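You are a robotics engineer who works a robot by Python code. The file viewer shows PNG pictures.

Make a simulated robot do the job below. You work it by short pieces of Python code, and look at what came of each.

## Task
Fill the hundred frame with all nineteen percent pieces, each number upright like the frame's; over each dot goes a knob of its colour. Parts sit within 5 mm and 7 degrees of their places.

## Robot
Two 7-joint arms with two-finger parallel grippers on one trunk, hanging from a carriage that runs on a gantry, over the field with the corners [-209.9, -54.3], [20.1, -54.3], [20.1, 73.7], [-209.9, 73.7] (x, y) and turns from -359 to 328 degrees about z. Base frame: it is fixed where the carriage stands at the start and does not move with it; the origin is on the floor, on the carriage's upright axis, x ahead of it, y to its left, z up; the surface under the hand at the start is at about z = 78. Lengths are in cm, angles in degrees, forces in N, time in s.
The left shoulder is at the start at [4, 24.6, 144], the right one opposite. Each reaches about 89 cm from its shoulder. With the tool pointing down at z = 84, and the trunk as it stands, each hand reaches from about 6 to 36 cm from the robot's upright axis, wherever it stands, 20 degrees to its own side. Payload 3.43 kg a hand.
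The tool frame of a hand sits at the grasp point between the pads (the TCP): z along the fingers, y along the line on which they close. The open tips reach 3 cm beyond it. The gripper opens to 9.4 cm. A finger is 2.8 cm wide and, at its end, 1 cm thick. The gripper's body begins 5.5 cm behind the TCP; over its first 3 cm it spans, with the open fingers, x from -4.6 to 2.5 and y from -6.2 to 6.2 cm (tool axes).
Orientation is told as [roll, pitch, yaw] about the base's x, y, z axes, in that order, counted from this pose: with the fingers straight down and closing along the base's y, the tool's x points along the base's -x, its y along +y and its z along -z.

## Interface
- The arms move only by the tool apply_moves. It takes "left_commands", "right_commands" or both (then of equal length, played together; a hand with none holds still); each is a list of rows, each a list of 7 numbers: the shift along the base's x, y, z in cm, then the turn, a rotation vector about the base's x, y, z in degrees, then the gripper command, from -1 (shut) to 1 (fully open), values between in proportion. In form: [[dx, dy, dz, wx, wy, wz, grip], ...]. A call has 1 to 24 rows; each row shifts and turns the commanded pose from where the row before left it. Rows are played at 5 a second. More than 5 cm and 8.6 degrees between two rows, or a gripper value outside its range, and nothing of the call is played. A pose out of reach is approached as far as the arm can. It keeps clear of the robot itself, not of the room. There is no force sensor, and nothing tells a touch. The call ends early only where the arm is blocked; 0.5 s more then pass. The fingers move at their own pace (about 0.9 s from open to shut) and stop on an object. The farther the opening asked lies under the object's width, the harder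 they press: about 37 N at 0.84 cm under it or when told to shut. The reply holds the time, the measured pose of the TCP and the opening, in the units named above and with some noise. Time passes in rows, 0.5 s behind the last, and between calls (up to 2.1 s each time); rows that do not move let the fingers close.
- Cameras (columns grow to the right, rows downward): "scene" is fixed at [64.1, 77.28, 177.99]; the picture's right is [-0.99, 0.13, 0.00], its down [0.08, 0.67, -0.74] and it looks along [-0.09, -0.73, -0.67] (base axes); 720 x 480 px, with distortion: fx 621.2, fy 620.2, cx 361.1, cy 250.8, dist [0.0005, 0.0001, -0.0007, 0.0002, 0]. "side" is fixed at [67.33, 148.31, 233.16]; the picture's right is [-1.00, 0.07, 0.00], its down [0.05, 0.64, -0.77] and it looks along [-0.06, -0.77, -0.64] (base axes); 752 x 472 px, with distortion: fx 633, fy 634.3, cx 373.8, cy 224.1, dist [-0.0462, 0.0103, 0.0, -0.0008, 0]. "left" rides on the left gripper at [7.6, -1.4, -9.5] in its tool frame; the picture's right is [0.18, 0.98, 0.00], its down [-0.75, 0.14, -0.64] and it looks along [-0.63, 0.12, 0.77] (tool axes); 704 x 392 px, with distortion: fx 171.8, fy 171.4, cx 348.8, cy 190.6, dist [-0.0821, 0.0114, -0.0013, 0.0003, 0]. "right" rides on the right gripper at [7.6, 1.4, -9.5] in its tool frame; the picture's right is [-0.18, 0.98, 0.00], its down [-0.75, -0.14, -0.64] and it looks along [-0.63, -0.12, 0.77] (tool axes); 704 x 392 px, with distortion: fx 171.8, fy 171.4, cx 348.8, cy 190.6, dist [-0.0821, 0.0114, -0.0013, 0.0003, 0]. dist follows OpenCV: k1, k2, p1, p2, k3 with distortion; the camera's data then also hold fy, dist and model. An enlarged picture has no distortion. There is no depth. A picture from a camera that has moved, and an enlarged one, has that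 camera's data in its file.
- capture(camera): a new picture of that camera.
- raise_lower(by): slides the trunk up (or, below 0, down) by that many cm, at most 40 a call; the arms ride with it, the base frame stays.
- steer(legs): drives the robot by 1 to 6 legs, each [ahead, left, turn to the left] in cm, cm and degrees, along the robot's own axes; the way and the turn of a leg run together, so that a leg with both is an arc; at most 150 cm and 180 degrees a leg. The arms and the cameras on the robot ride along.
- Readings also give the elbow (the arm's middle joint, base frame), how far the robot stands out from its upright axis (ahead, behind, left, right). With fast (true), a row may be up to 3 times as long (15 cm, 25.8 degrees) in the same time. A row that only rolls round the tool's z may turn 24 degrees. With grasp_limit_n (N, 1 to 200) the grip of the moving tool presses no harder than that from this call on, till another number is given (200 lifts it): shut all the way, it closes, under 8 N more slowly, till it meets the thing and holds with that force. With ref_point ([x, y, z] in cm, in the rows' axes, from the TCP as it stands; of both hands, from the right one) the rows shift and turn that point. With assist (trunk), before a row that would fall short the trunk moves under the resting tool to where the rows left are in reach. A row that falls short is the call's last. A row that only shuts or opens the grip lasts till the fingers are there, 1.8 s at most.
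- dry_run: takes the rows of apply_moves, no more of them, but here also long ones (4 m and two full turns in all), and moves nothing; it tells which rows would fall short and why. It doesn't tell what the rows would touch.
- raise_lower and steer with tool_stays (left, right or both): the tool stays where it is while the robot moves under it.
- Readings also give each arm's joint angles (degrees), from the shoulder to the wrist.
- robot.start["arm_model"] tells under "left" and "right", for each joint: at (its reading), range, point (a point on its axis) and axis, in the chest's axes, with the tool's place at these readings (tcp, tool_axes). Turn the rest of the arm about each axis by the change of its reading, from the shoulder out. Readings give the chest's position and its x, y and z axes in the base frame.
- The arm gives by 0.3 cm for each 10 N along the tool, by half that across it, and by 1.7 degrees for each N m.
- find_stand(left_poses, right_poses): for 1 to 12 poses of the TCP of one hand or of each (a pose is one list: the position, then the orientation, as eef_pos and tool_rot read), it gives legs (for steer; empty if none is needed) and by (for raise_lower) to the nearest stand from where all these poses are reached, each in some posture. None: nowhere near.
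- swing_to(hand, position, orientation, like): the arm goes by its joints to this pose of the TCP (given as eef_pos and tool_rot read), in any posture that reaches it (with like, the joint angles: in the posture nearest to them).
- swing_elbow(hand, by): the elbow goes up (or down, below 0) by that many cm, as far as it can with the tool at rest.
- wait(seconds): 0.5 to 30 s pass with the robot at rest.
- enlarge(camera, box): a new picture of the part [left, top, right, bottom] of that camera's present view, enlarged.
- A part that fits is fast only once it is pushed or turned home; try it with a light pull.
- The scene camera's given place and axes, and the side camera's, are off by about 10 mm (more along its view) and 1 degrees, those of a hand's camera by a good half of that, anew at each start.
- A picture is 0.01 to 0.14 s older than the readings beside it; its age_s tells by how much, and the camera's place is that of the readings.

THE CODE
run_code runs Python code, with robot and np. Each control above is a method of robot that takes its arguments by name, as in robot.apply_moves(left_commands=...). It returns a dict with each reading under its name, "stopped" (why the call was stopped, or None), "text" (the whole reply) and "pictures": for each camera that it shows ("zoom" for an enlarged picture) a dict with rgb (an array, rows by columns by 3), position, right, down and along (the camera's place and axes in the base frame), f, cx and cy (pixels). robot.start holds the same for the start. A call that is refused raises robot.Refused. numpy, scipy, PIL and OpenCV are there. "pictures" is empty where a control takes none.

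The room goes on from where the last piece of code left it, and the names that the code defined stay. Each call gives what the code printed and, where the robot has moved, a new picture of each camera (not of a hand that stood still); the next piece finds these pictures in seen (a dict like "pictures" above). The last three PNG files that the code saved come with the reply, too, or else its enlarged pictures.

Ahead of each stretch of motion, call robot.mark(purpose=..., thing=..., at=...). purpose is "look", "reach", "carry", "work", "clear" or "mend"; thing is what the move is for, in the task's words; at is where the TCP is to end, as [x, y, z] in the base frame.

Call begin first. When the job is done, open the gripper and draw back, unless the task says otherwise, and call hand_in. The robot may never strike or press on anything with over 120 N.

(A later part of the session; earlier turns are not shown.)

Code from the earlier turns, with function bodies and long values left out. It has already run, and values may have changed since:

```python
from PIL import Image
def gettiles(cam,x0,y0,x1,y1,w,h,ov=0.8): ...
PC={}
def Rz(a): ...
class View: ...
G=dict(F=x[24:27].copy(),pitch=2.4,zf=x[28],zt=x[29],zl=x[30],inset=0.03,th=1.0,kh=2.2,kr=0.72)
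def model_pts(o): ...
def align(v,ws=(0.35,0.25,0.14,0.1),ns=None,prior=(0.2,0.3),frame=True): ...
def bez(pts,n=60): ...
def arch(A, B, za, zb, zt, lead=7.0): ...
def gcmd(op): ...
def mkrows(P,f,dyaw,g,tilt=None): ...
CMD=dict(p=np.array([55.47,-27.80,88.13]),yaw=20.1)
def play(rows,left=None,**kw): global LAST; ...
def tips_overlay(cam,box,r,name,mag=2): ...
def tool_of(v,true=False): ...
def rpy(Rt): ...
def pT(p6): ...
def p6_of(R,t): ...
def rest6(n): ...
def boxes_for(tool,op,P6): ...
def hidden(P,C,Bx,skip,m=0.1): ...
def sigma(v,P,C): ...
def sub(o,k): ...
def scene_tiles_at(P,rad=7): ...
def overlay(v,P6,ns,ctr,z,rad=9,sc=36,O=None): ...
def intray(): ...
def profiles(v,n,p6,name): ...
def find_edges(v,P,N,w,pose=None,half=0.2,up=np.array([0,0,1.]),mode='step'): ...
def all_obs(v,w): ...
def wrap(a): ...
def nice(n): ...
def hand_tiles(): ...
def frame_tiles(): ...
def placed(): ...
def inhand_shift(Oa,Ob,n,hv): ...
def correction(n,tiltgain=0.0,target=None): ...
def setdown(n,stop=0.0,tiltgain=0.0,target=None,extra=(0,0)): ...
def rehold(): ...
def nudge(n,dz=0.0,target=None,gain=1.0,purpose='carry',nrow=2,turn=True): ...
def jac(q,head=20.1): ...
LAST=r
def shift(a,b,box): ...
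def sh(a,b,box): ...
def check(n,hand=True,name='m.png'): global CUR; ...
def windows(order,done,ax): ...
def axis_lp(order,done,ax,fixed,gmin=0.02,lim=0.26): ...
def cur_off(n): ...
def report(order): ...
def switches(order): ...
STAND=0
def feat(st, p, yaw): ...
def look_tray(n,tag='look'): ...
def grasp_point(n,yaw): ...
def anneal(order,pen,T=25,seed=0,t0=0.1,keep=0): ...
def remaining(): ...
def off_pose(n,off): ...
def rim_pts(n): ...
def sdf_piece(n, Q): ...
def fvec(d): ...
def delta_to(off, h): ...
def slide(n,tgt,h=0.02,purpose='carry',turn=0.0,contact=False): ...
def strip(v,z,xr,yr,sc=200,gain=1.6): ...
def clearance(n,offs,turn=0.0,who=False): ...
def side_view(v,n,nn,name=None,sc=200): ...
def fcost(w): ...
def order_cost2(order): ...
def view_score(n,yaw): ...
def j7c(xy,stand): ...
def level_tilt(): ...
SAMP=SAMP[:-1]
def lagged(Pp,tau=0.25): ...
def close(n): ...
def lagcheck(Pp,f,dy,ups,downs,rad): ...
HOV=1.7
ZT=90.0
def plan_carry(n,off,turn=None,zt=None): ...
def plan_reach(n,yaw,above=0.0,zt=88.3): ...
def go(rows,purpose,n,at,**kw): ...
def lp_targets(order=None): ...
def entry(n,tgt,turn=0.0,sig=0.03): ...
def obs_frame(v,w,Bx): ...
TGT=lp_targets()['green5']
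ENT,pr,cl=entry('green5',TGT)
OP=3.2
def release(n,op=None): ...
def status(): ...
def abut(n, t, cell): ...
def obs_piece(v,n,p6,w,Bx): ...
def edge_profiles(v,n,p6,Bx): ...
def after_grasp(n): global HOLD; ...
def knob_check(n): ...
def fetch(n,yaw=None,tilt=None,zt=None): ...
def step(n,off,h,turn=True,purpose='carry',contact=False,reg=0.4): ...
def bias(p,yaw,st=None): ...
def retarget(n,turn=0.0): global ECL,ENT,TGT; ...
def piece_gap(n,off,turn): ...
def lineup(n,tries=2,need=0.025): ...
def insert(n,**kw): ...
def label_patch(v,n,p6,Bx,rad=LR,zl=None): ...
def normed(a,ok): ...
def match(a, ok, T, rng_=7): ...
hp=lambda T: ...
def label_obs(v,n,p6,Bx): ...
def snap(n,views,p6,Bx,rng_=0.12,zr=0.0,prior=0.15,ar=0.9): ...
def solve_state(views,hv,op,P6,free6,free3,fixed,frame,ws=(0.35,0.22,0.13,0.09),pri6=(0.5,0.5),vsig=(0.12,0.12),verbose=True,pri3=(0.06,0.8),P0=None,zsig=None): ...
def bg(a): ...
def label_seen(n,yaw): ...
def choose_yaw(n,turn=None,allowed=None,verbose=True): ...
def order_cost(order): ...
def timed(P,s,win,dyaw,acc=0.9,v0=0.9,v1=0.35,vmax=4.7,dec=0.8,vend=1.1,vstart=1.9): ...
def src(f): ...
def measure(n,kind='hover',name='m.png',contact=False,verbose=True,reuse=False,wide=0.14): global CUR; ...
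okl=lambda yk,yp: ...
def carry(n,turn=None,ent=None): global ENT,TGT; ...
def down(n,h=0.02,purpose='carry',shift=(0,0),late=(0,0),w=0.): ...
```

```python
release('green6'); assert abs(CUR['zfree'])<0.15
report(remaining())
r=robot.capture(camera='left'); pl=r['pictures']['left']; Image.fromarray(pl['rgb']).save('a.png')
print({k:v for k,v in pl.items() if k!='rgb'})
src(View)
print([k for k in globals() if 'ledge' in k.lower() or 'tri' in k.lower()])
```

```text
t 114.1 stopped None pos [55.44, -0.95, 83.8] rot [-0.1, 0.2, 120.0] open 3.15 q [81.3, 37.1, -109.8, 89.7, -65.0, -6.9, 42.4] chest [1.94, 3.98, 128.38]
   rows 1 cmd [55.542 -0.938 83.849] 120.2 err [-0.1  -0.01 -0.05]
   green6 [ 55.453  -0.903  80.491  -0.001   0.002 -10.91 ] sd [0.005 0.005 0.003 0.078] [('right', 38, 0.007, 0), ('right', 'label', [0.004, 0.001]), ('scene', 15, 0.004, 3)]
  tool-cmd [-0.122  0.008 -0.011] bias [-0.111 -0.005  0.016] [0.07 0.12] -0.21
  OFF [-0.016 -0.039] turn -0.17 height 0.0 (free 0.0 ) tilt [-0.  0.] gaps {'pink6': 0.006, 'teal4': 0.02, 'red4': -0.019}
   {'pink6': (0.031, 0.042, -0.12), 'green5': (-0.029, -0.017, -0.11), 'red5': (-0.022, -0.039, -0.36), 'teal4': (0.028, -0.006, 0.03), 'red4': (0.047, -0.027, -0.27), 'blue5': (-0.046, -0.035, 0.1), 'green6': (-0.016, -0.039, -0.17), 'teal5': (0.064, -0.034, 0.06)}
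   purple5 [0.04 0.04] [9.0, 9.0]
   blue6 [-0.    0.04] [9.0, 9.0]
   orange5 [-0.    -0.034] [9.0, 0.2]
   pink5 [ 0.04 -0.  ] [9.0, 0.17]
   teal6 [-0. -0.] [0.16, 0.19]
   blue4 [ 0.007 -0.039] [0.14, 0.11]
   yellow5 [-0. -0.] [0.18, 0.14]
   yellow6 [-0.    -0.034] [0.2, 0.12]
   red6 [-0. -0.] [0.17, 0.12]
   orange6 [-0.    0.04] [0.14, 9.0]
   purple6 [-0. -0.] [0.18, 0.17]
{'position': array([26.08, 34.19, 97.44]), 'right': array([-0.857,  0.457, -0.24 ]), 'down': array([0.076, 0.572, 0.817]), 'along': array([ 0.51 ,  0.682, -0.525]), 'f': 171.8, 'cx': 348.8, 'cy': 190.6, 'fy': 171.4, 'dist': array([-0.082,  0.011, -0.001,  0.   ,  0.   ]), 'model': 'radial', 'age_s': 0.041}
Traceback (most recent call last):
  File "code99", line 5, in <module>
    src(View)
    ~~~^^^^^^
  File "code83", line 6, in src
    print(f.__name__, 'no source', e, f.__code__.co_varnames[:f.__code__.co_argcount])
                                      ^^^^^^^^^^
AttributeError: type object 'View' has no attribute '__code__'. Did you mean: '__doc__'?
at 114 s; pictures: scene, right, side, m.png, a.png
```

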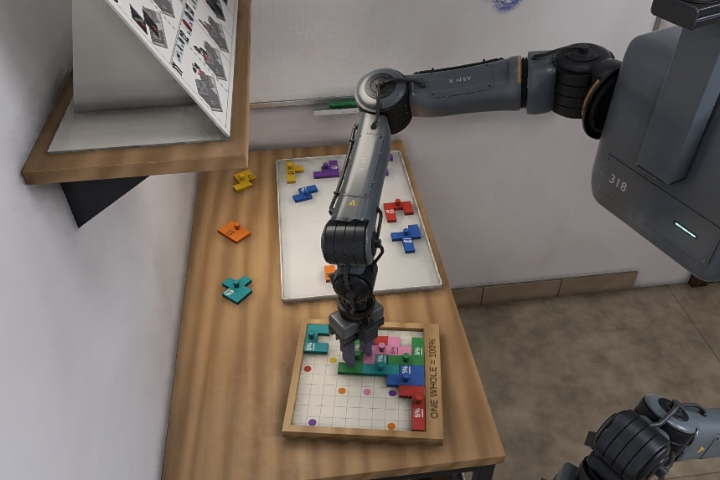

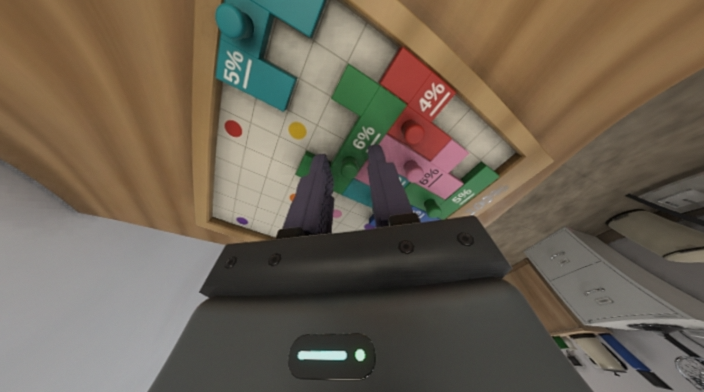

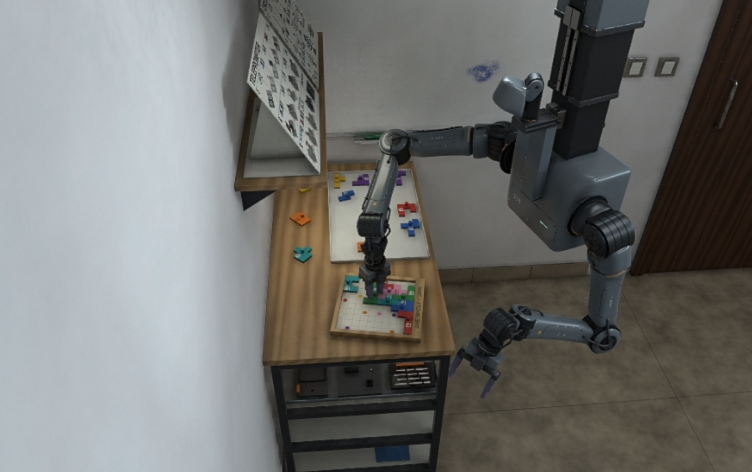

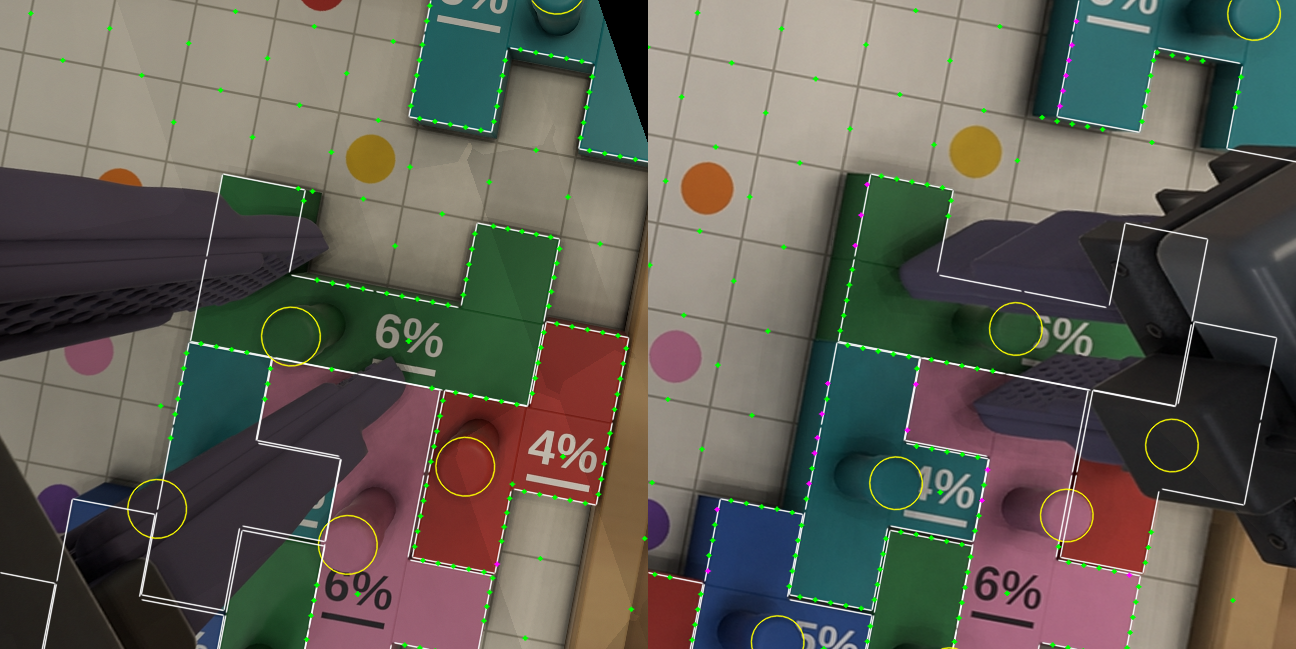

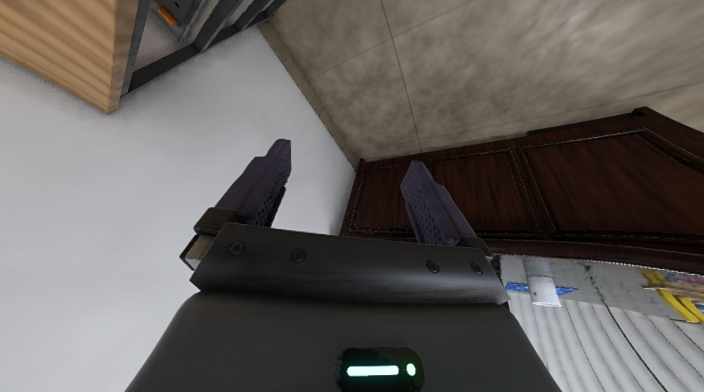

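```python
def plan_to(W,yaw,up=1.9,g=None,lead=7.0):
    A=CMD['p'].copy(); W=np.array(W,float); d=W[:2]-A[:2]; u=np.r_[d/np.linalg.norm(d),0]; A1=A+[0,0,up]; A2=np.r_[A[:2],W[2]]
    P=np.vstack([bez([A,A1]),bez([A1,A2,A2+u*lead]),bez([A2+u*lead,W],300)]); s=np.r_[0,np.cumsum(np.linalg.norm(np.diff(P,axis=0),axis=1))]
    dy=yaw-CMD['yaw']; Pp,f=timed(P,s,(s[60],s[-1]),dy,vend=1.6,v1=1.6,dec=1.3,vstart=1.6); print('rows',len(Pp)-1)
    return mkrows(Pp,f,dy,gcmd(OP) if g is None else g)
def plan_in(n,yaw):
    A=CMD['p'].copy(); B=grasp_point(n,yaw); d=B[:2]-A[:2]; L=np.linalg.norm(d); u=np.r_[d/L,0]; ld=min(7.0,L*0.95); B2=np.r_[B[:2],A[2]]; B1=B+[0,0,3.0]
    P=np.vstack([bez([A,B2-u*ld]),bez([B2-u*ld,B2,B1]),bez([B1,B])]); s=np.r_[0,np.cumsum(np.linalg.norm(np.diff(P,axis=0),axis=1))]
    dy=yaw-CMD['yaw']; Pp,f=timed(P,s,(0,s[-61]),dy,vend=1.15,v0=1.3); print('rows',len(Pp)-1,'lag',lagcheck(Pp,f,dy,(),(1.25,),0))
    return mkrows(Pp,f,dy,gcmd(OP)),B
W=np.array([41.9,-62.7,88.3]); rows=plan_to(W,-49.)
print(np.array(rows).round(1)[[0,1,2,3,4,-4,-3,-2,-1]])
print(robot.dry_run(right_commands=rows[:24])['text'])
print([m for m in dir(View) if not m.startswith('__')]); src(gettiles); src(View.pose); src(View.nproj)
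```

```text
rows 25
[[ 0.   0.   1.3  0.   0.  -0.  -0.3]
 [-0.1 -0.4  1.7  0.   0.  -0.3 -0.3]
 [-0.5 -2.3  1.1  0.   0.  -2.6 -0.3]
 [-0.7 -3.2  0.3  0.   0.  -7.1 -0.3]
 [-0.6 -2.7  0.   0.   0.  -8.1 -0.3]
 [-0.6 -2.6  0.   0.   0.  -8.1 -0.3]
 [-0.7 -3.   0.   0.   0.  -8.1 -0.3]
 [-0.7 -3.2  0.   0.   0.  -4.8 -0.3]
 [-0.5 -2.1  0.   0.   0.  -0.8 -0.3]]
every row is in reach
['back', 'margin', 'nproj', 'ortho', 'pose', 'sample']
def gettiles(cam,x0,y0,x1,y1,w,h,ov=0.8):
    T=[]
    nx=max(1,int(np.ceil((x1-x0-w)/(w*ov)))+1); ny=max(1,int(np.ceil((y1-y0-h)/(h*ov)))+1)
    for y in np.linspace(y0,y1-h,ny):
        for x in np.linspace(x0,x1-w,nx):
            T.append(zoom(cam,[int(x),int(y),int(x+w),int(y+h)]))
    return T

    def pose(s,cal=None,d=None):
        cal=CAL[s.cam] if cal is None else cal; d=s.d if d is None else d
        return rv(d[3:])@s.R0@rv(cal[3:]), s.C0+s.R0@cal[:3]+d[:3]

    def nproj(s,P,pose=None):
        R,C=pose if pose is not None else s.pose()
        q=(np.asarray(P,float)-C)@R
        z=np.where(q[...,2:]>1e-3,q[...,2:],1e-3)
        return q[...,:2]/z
at 114 s; pictures: scene, side
```

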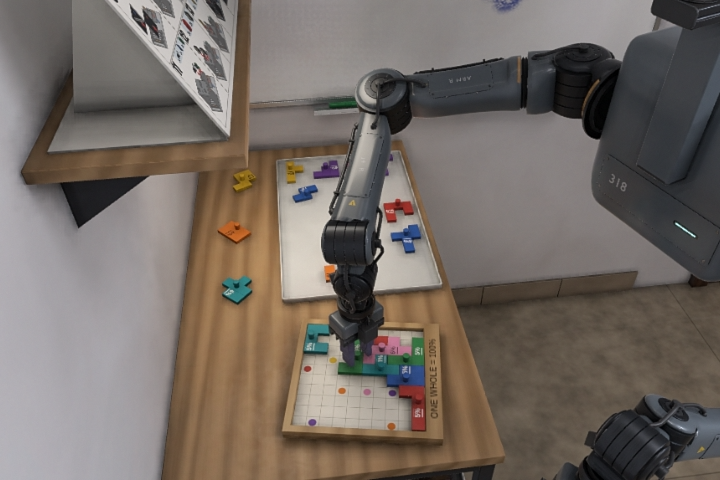

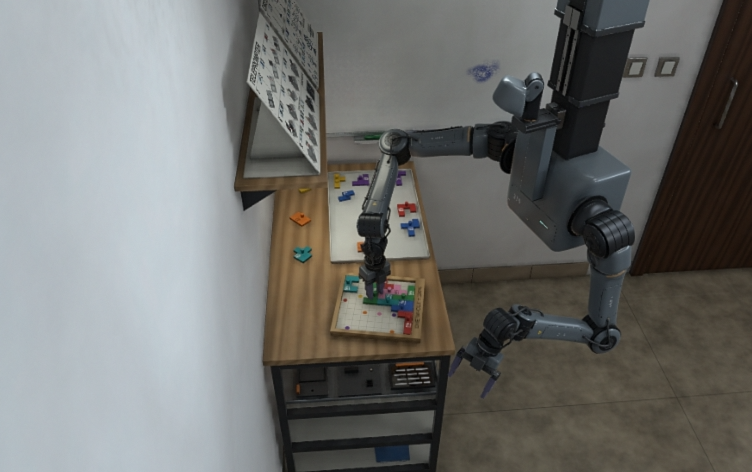

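```python
rows=plan_to(W,-43.); assert len(rows)<=24
go(rows,'reach','purple5',W)
print(LAST['right_elbow'] if 'right_elbow' in LAST else LAST.keys())
```

```text
rows 24
t 121.6 stopped None pos [41.89, -62.52, 88.6] rot [0.1, 0.4, -43.1] open 3.15 q [79.0, 107.1, -110.1, 75.0, -61.2, 11.0, 123.3] chest [2.07, 3.98, 127.87]
   rows 24 cmd [ 41.9 -62.7  88.3] -43.0 err [-0.01  0.18  0.3 ]
[18.67, -51.17, 127.98]
at 122 s; pictures: scene, right, side
```

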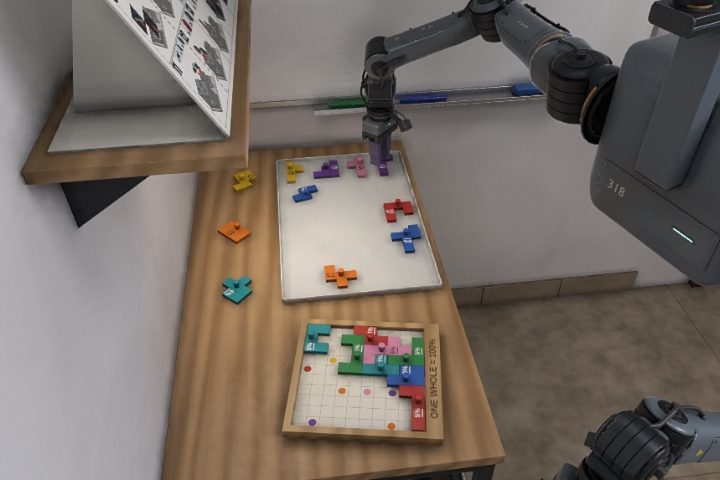

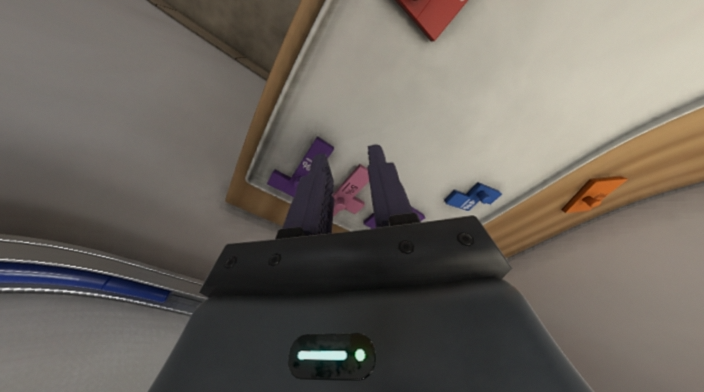

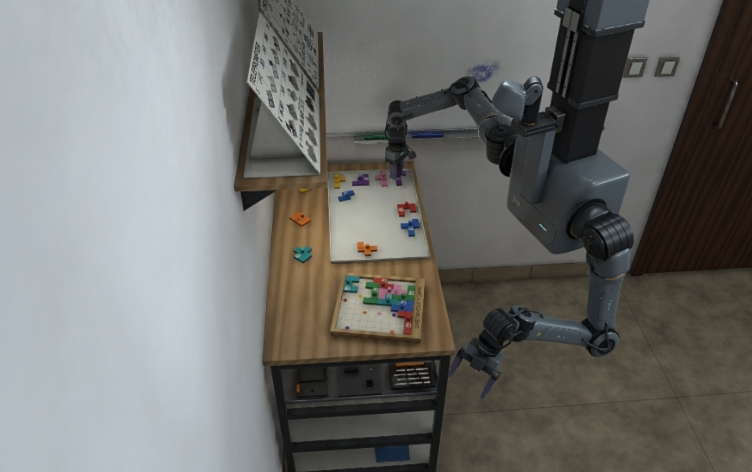

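```python
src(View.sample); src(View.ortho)
hvL=View('right',gettiles('right',0,215,240,330,117,65)); svL=View('scene',gettiles('scene',300,70,540,130,120,80))
def vplane(v,y0,xr=(20,50),zr=(86,100),sc=30):
    X,Z=np.meshgrid(np.arange(xr[1],xr[0],-1/sc),np.arange(zr[1],zr[0],-1/sc)); P=np.stack([X,np.full_like(X,y0),Z],-1)
    r=v.sample(v.nproj(P)); return r[0] if isinstance(r,tuple) else r
im=[np.asarray(vplane(v,-76.6)) for v in (hvL,svL)]; print(im[0].shape,im[0].dtype)
Image.fromarray(np.vstack(im).clip(0,255).astype(np.uint8)).save('a.png'); print(hvL.pose()[1])
```

```text
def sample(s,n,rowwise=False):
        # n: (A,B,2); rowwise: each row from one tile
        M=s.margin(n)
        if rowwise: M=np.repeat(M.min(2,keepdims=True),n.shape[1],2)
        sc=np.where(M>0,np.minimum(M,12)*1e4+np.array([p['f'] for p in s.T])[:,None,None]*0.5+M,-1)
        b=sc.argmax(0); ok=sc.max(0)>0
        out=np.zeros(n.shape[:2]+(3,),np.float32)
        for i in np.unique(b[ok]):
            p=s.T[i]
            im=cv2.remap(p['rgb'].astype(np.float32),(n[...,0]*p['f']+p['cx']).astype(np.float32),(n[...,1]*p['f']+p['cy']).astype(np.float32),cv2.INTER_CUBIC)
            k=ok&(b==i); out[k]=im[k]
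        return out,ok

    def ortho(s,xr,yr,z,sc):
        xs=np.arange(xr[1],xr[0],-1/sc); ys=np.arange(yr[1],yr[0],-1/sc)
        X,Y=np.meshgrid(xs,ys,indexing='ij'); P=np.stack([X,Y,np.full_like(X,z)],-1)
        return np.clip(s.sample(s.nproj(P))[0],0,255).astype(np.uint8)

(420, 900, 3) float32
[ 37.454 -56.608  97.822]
at 122 s; pictures: a.png
```

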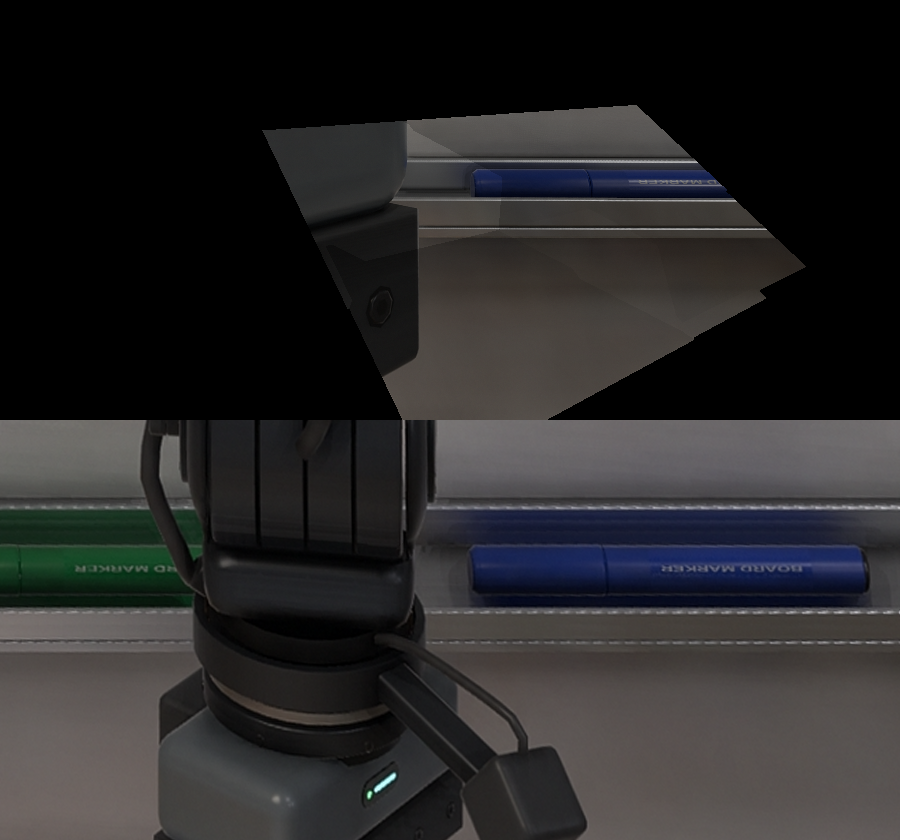

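```python
n='purple5'
hv=View('right',gettiles('right',230,0,640,235,117,65)); p=rest6(n)
oth=[m for m in intray() if np.linalg.norm(PC[m]['pose'][:2]-p[:2])<32]; P6={m:rest6(m) for m in oth}
P6,O=solve_state([hv],hv,LAST['right_opening'],P6,[],[],oth,False); t,Rt=tool_of(hv,True)
print('tool-cmd',t-CMD['p'],'bias',bias(CMD['p'],CMD['yaw']),hv.d,[(o['n'],len(o['r']),round(float(np.median(abs(o['r']))),3)) for o in O])
Image.fromarray(overlay(hv,P6,P6,p,p[2],O=O)).save('g.png')
hvL.d=hv.d.copy(); print(hvL.C0-hv.C0)
im=[np.asarray(vplane(v,-77.2,xr=(24,38),zr=(90,96),sc=60)) for v in (hvL,svL)]
Image.fromarray(np.hstack(im).clip(0,255).astype(np.uint8)).save('a.png')
print(bias(np.array([40.1,-70.7,82.9]),-52.))
```

```text
tool-cmd [-0.056  0.25   0.003] bias [-0.098  0.072  0.001] [-0.008  0.008 -0.155  0.035  0.098 -0.082] [('blue4', 30, 0.012), ('pink5', 34, 0.004), ('red6', 16, 0.005), ('purple5', 29, 0.015), ('blue4', 2, 0.006), ('pink5', 2, 0.007)]
[0. 0. 0.]
[-0.094  0.075 -0.001]
at 122 s; pictures: g.png, a.png
```

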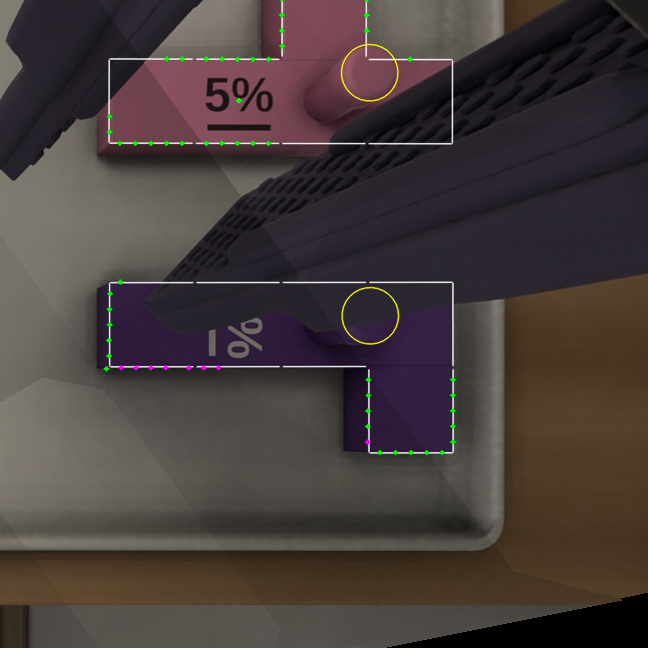

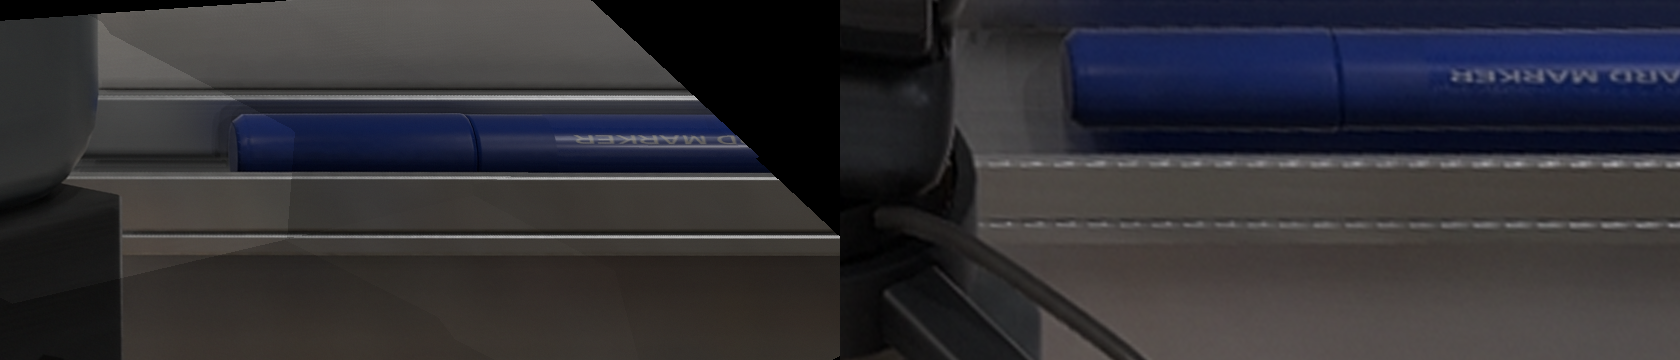

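```python
SAMP.append((STAND,CMD['p'].copy(),CMD['yaw'],t-CMD['p'],False)); print(bias(np.array([40.1,-70.7,82.9]),-52.))
rows,B=plan_in('purple5',-52.); go(rows,'reach','purple5',B); knob_check('purple5'); close('purple5')
```

```text
[-0.054  0.186  0.006]
rows 8 lag [0.14]
t 123.6 stopped None pos [40.17, -70.76, 82.9] rot [0.2, 0.1, -52.0] open 3.15 q [75.5, 93.7, -136.6, 51.6, -35.5, 33.9, 137.4] chest [2.03, 3.97, 127.97]
   rows 8 cmd [ 40.215 -70.904  82.87 ] -52.0 err [-0.04  0.14  0.03]
  knob in the tool [-0.039 -0.005  3.43 ] edge points 33
t 125.0 stopped None pos [40.17, -70.79, 82.92] rot [0.0, 0.3, -52.1] open 1.25 q [75.3, 93.4, -136.7, 51.2, -35.7, 34.3, 137.5] chest [2.04, 3.96, 127.97]
   rows 1 cmd [ 40.215 -70.904  82.87 ] -52.0 err [-0.04  0.11  0.05]
   purple5 [ 40.101 -70.786  79.496  -0.002   0.001 -90.067] sd [0.006 0.008 0.003 0.083] [('right', 33, 0.002, 0), ('right', 'label', [-0.002, -0.0]), ('scene', 31, 0.008, 5), ('scene', 'label', [0.004, 0.007])]
  moved by grasp [-0.03  -0.045 -0.149] in hand [-0.034 -0.035  3.441] tool-cmd [-0.091  0.151  0.068] [-0.066  0.36 ] -0.05 ref pts 99
at 125 s; pictures: scene, right, side, g.png
```

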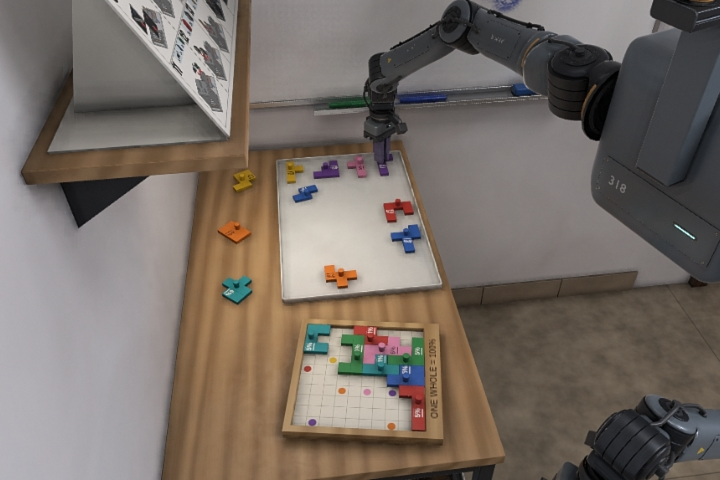

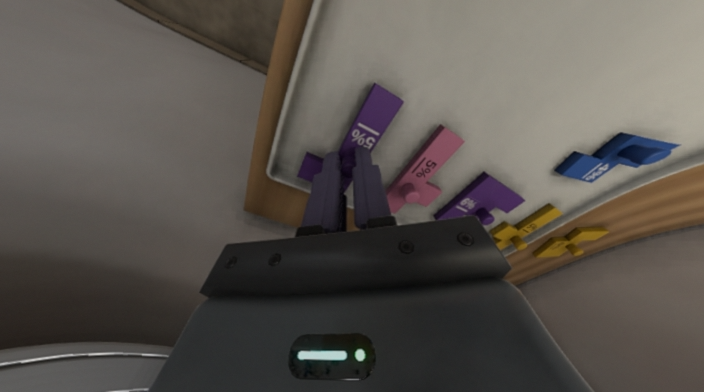

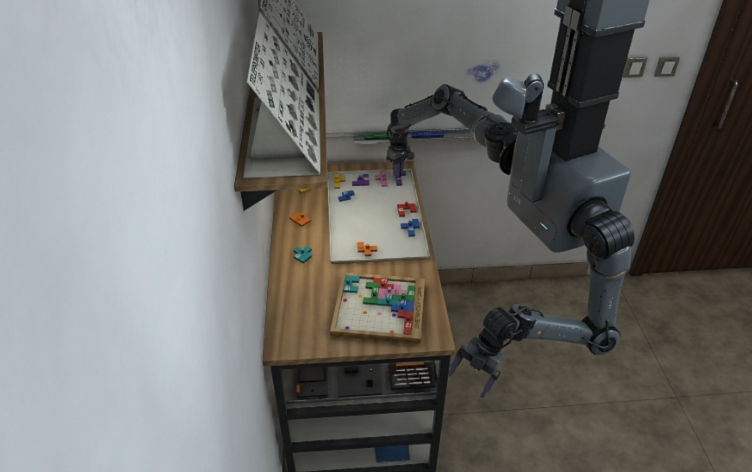

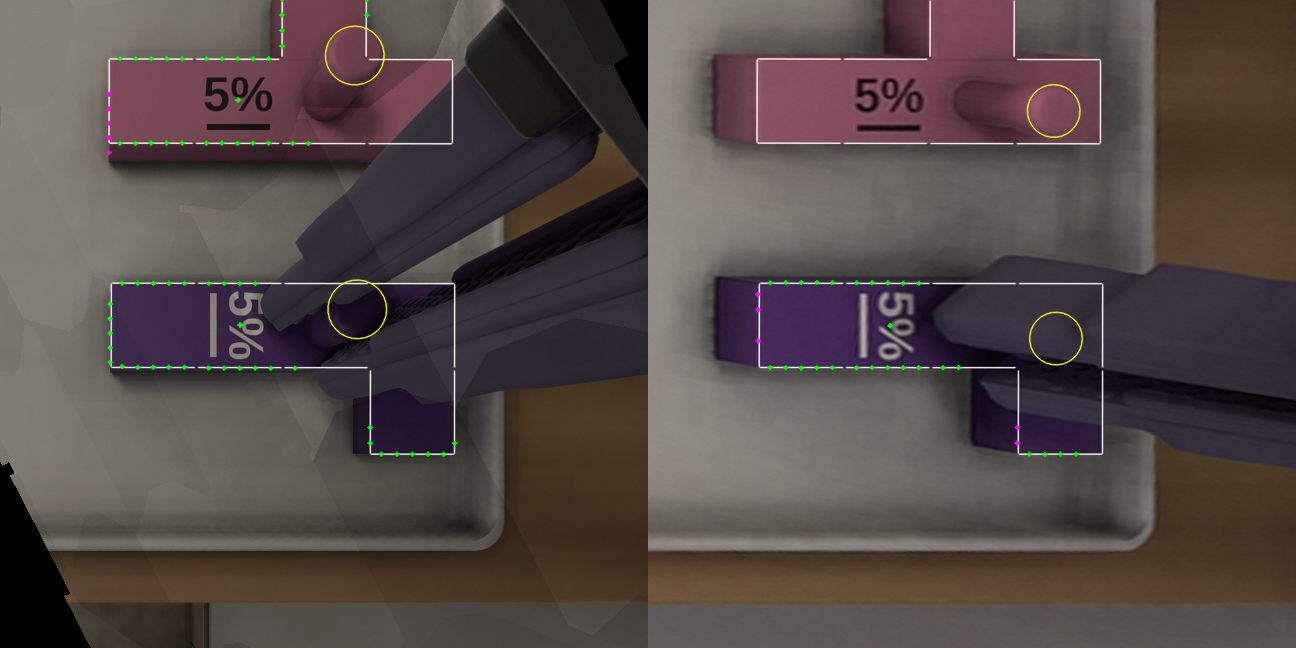

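```python
def carry_rows(n,off,turn=None,lifted=0.,zt=None):
    gp=off_pose(n,off); p6=HOLD['p6']; dy=wrap(gp[2]-p6[5])
    if turn is not None and abs(turn-dy)>180: dy+=360*np.sign(turn-dy)
    off2=Rz(dy)@(p6[:3]-HOLD['tool'][0]); yaw=HOLD['yaw']+dy; dy=yaw-CMD['yaw']
    B=np.r_[gp[:2],G['zf']+G['th']+HOV]-off2; B=B-bias(B,yaw)
    A=CMD['p']+[0,0,lifted]; za=max(HOLD['cmd'][2]+3.8,A[2]+0.01); P,s,win=arch(A,B,za,B[2]+2.3,zt or ZT)
    Pp,f=timed(P,s,win,dy,vend=1.2,**(dict(v0=1.9,acc=1.3,vmax=4.9,dec=0.9) if lifted else {})); print('rows',len(Pp)-1,'lag',lagcheck(Pp,f,dy,() if lifted else (1.1,2.7),(0.9,),6))
    return mkrows(Pp,f,dy,-1.),B
def carry(n,turn=None,ent=None):
    global TGT,ENT
    TGT=lp_targets()[n]; ENT,pr,cl=entry(n,TGT); e=ENT if ent is None else np.asarray(ent)
    rows,B=carry_rows(n,e,turn)
    if len(rows)>24:
        rows,B=carry_rows(n,e,turn,lifted=4.0); lift=[[0,0,a,0,0,0,-1] for a in (1.1,1.7,1.2)]
        assert len(rows)<=24
        go(lift,'carry',n,B-[0,0,HOV])
    go(rows,'carry',n,B-[0,0,HOV]); measure(n); retarget(n)
carry('purple5',ent=(-0.13,-0.13))
```

```text
rows 27 lag [0.   0.09 0.25]
rows 23 lag [0.29]
t 126.1 stopped None pos [40.31, -70.77, 86.94] rot [0.0, 0.3, -52.1] open 1.25 q [64.0, 98.3, -114.2, 54.1, -48.3, 30.1, 128.6] chest [1.94, 4.0, 127.85]
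   rows 3 cmd [ 40.215 -70.904  86.87 ] -52.0 err [0.1  0.13 0.07]
t 131.0 stopped None pos [65.1, 11.94, 85.64] rot [0.2, -0.2, 27.1] open 1.25 q [81.7, 7.3, -110.8, 42.7, -68.7, 10.0, 121.9] chest [1.93, 4.0, 127.82]
   rows 23 cmd [65.167 11.857 85.581] 27.33 err [-0.07  0.08  0.06]
   purple5 [ 65.085  11.894  82.114   0.374  -0.294 -11.084] sd [0.006 0.006 0.009 0.087] [('right', 33, 0.004, 0), ('right', 'label', [-0.005, 0.0]), ('scene', 30, 0.01, 1), ('scene', 'label', [0.002, 0.012])]
  no number seen of ['green6']
  slip in hand [-0.005 -0.007 -0.003  0.018 -0.009 -0.067]
  tool-cmd [-0.117  0.049 -0.022] bias [-0.115  0.008  0.051] [ 0.15 -0.03] -0.33
  OFF [-0.136 -0.071] turn -0.34 height 1.623 (free 1.63 ) tilt [ 0.37 -0.29] gaps {'far': 0.189, 'left': 0.096}
target [0.03 0.03] entry [-0.02 -0.02] p 0.992 clear 0.08
at 131 s; pictures: scene, right, side, m.png
```

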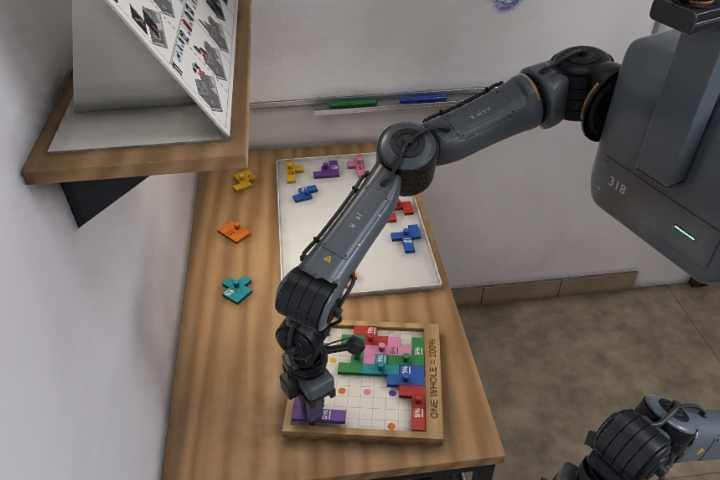

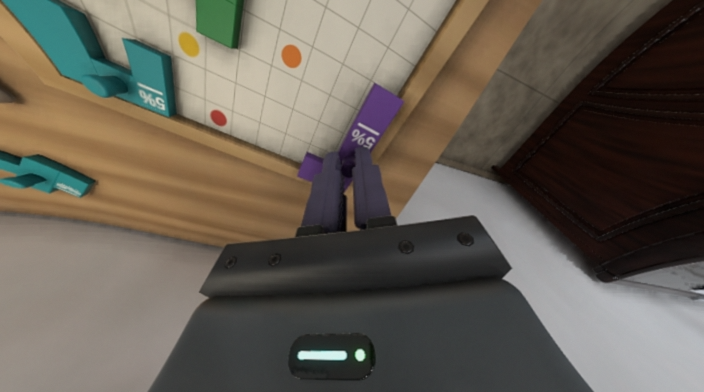

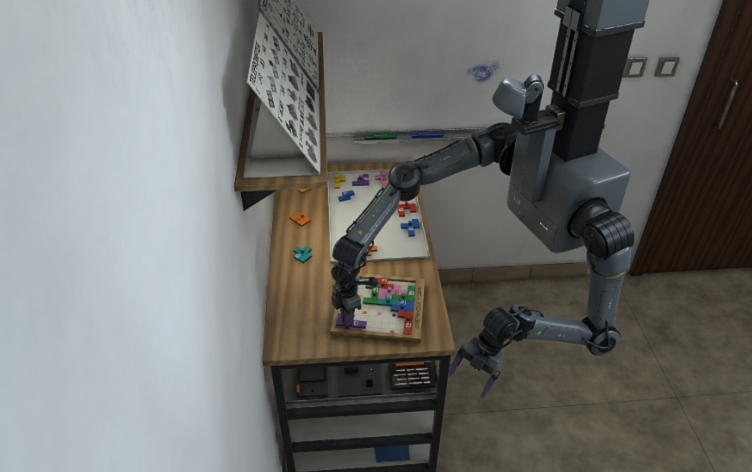

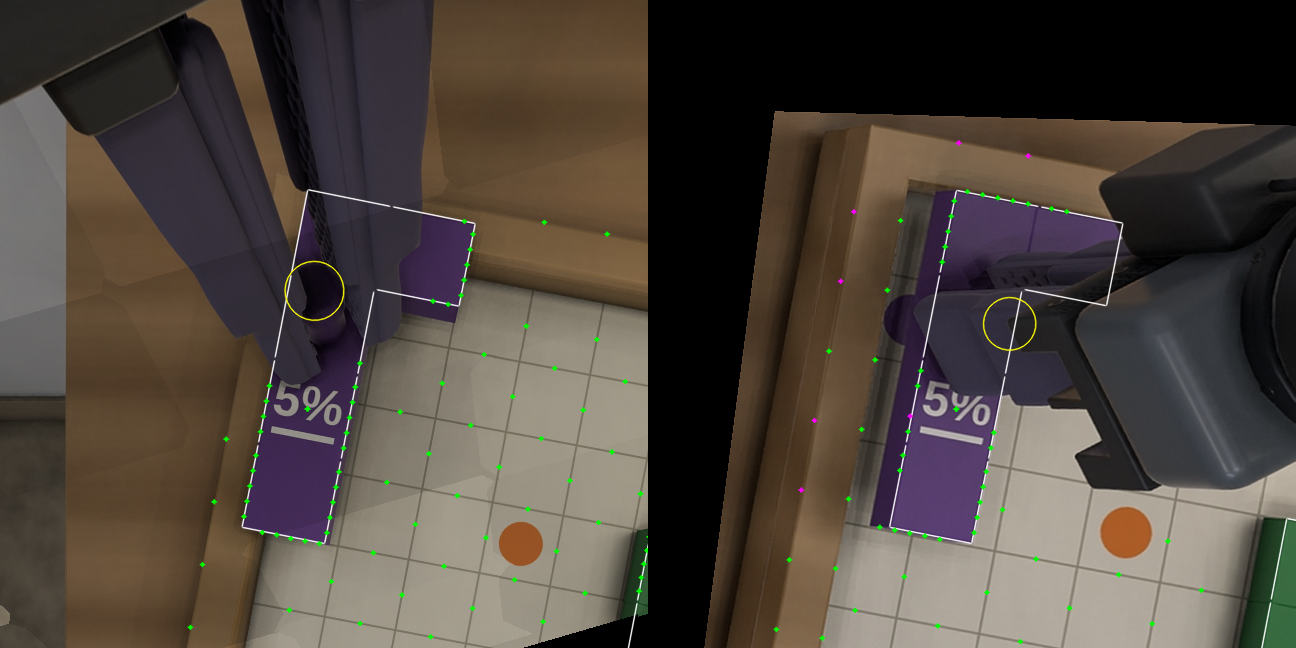

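```python
down('purple5',shift=(0.06,0),late=(0.125,0.115),w=0.2)
```

```text
t 132.3 stopped None pos [65.49, 12.11, 84.14] rot [-0.3, 0.1, 27.2] open 1.25 q [79.8, 4.3, -112.6, 36.8, -67.7, 11.8, 119.6] chest [1.91, 3.99, 127.82]
   rows 5 cmd [65.37  11.935 83.978] 27.53 err [0.12 0.17 0.16]
   purple5 [ 65.293  12.004  80.567  -0.077  -0.137 -10.788] sd [0.006 0.006 0.009 0.087] [('right', 33, 0.005, 4), ('right', 'label', [-0.0, 0.0]), ('scene', 29, 0.008, 1), ('scene', 'label', [-0.008, 0.016])]
  no number seen of ['green6']
  slip in hand [-0.01   0.     0.    -0.062  0.116 -0.009]
  tool-cmd [-0.1    0.107  0.03 ] bias [-0.112  0.027 -0.   ] [-0.19  0.2 ] -0.22
  OFF [0.05  0.075] turn -0.05 height 0.076 (free 0.08 ) tilt [-0.08 -0.14] gaps {'far': 0.009, 'left': -0.02}
at 132 s; pictures: scene, right, side, m.png
```

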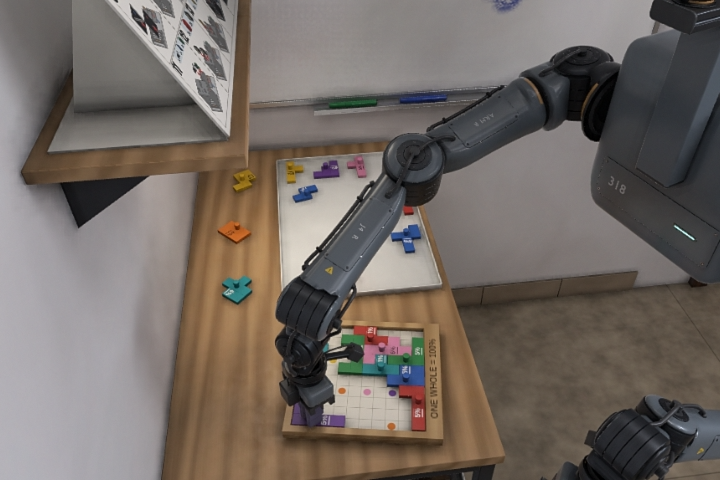

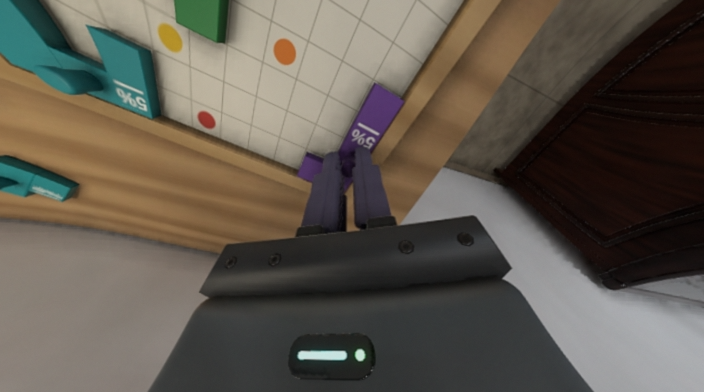

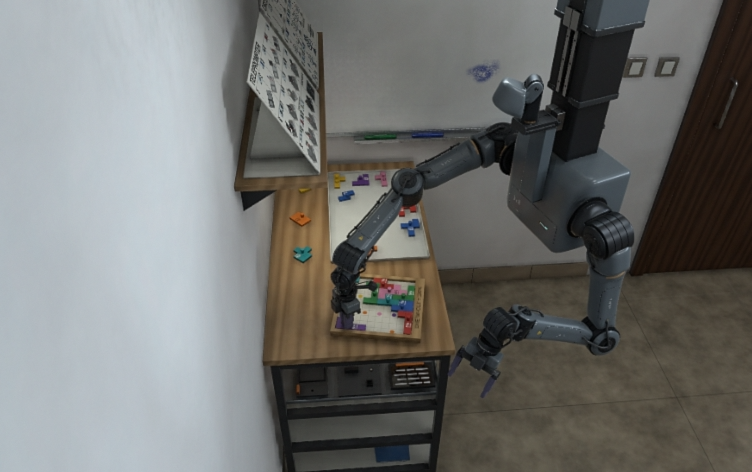

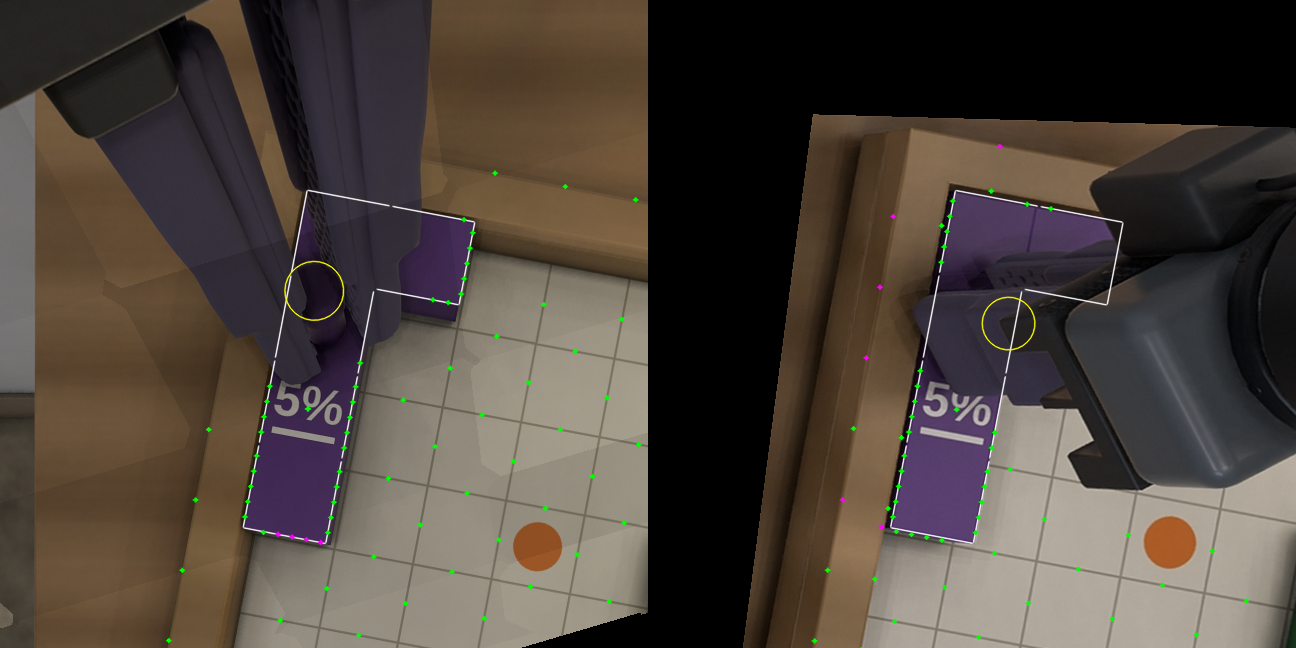

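```python
release('purple5'); assert abs(CUR['zfree'])<0.15
report(remaining()); choose_yaw('blue6'); choose_yaw('blue6',allowed=lambda yk,yp:yk<170); choose_yaw('orange5'); choose_yaw('pink5')
```

```text
t 133.0 stopped None pos [65.48, 12.13, 84.13] rot [-0.3, 0.1, 27.3] open 3.15 q [79.8, 4.4, -112.5, 36.9, -67.7, 11.7, 119.7] chest [1.93, 4.0, 127.82]
   rows 1 cmd [65.37  11.935 83.978] 27.53 err [0.11 0.19 0.15]
   purple5 [ 65.309  11.994  80.491   0.001   0.002 -10.775] sd [0.007 0.007 0.003 0.088] [('right', 34, 0.008, 5), ('right', 'label', [-0.002, 0.001]), ('scene', 30, 0.008, 4)]
  no number seen of ['green6']
  tool-cmd [-0.097  0.123  0.023] bias [-0.112  0.027 -0.   ] [-0.18  0.21] -0.2
  OFF [0.067 0.069] turn -0.03 height 0.001 (free 0.02 ) tilt [0. 0.] gaps {'far': -0.008, 'left': -0.013}
   {'pink6': (0.029, 0.04, -0.14), 'green5': (-0.027, -0.016, -0.11), 'red5': (-0.02, -0.04, -0.28), 'teal4': (0.029, -0.008, 0.11), 'red4': (0.042, -0.029, -0.24), 'blue5': (-0.044, -0.035, 0.1), 'green6': (-0.013, -0.039, -0.17), 'teal5': (0.07, -0.025, 0.03), 'purple5': (0.067, 0.069, -0.03)}
   blue6 [0.01 0.04] [9.0, 9.0]
   orange5 [-0.    -0.025] [9.0, 0.2]
   pink5 [ 0.04 -0.  ] [9.0, 0.17]
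   teal6 [-0. -0.] [0.16, 0.18]
   blue4 [ 0.002 -0.039] [0.15, 0.11]
   yellow5 [-0. -0.] [0.18, 0.14]
   yellow6 [-0.    -0.025] [0.2, 0.12]
   red6 [-0. -0.] [0.17, 0.12]
   orange6 [-0.    0.04] [0.15, 9.0]
   purple6 [-0. -0.] [0.18, 0.17]
c 120 165 [(251, 150, 0.014, 0.8, 0.3), (221, 120, 0.015, 0.6, 0.3), (236, 135, 0.014, 0.7, 0.2), (206, 105, 0.015, 0.4, 0.3), (161, 60, 0.012, 0.0, 0.3), (131, 30, 0.016, 0.0, 0.6), (191, 90, 0.015, 0.2, 0.3), (176, 75, 0.014, 0.0, 0.3)]
c 120 165 [(161, 60, 0.012, 0.0, 0.3), (131, 30, 0.016, 0.0, 0.6), (146, 45, 0.017, 0.0, 0.5)]
c 132 161 [(191, 90, 0.014, 0.9, 0.0), (131, 30, 0.017, 0.6, 0.0), (176, 75, 0.015, 0.9, 0.0), (221, 120, 0.013, 0.7, 0.0), (146, 45, 0.017, 0.7, 0.0), (236, 135, 0.012, 0.5, 0.0), (206, 105, 0.016, 0.8, 0.0), (161, 60, 0.018, 0.8, 0.0)]
c 78 170 [(221, 210, 0.017, 0.6, 0.7), (206, 195, 0.017, 0.4, 0.7), (191, 180, 0.014, 0.2, 0.7), (161, 150, 0.012, 0.0, 0.7), (86, 75, 0.016, 0.0, 0.9), (176, 165, 0.012, 0.0, 0.8), (71, 60, 0.017, 0.0, 0.8), (101, 90, 0.016, 0.0, 0.9)]
at 133 s; pictures: scene, right, side, m.png
```

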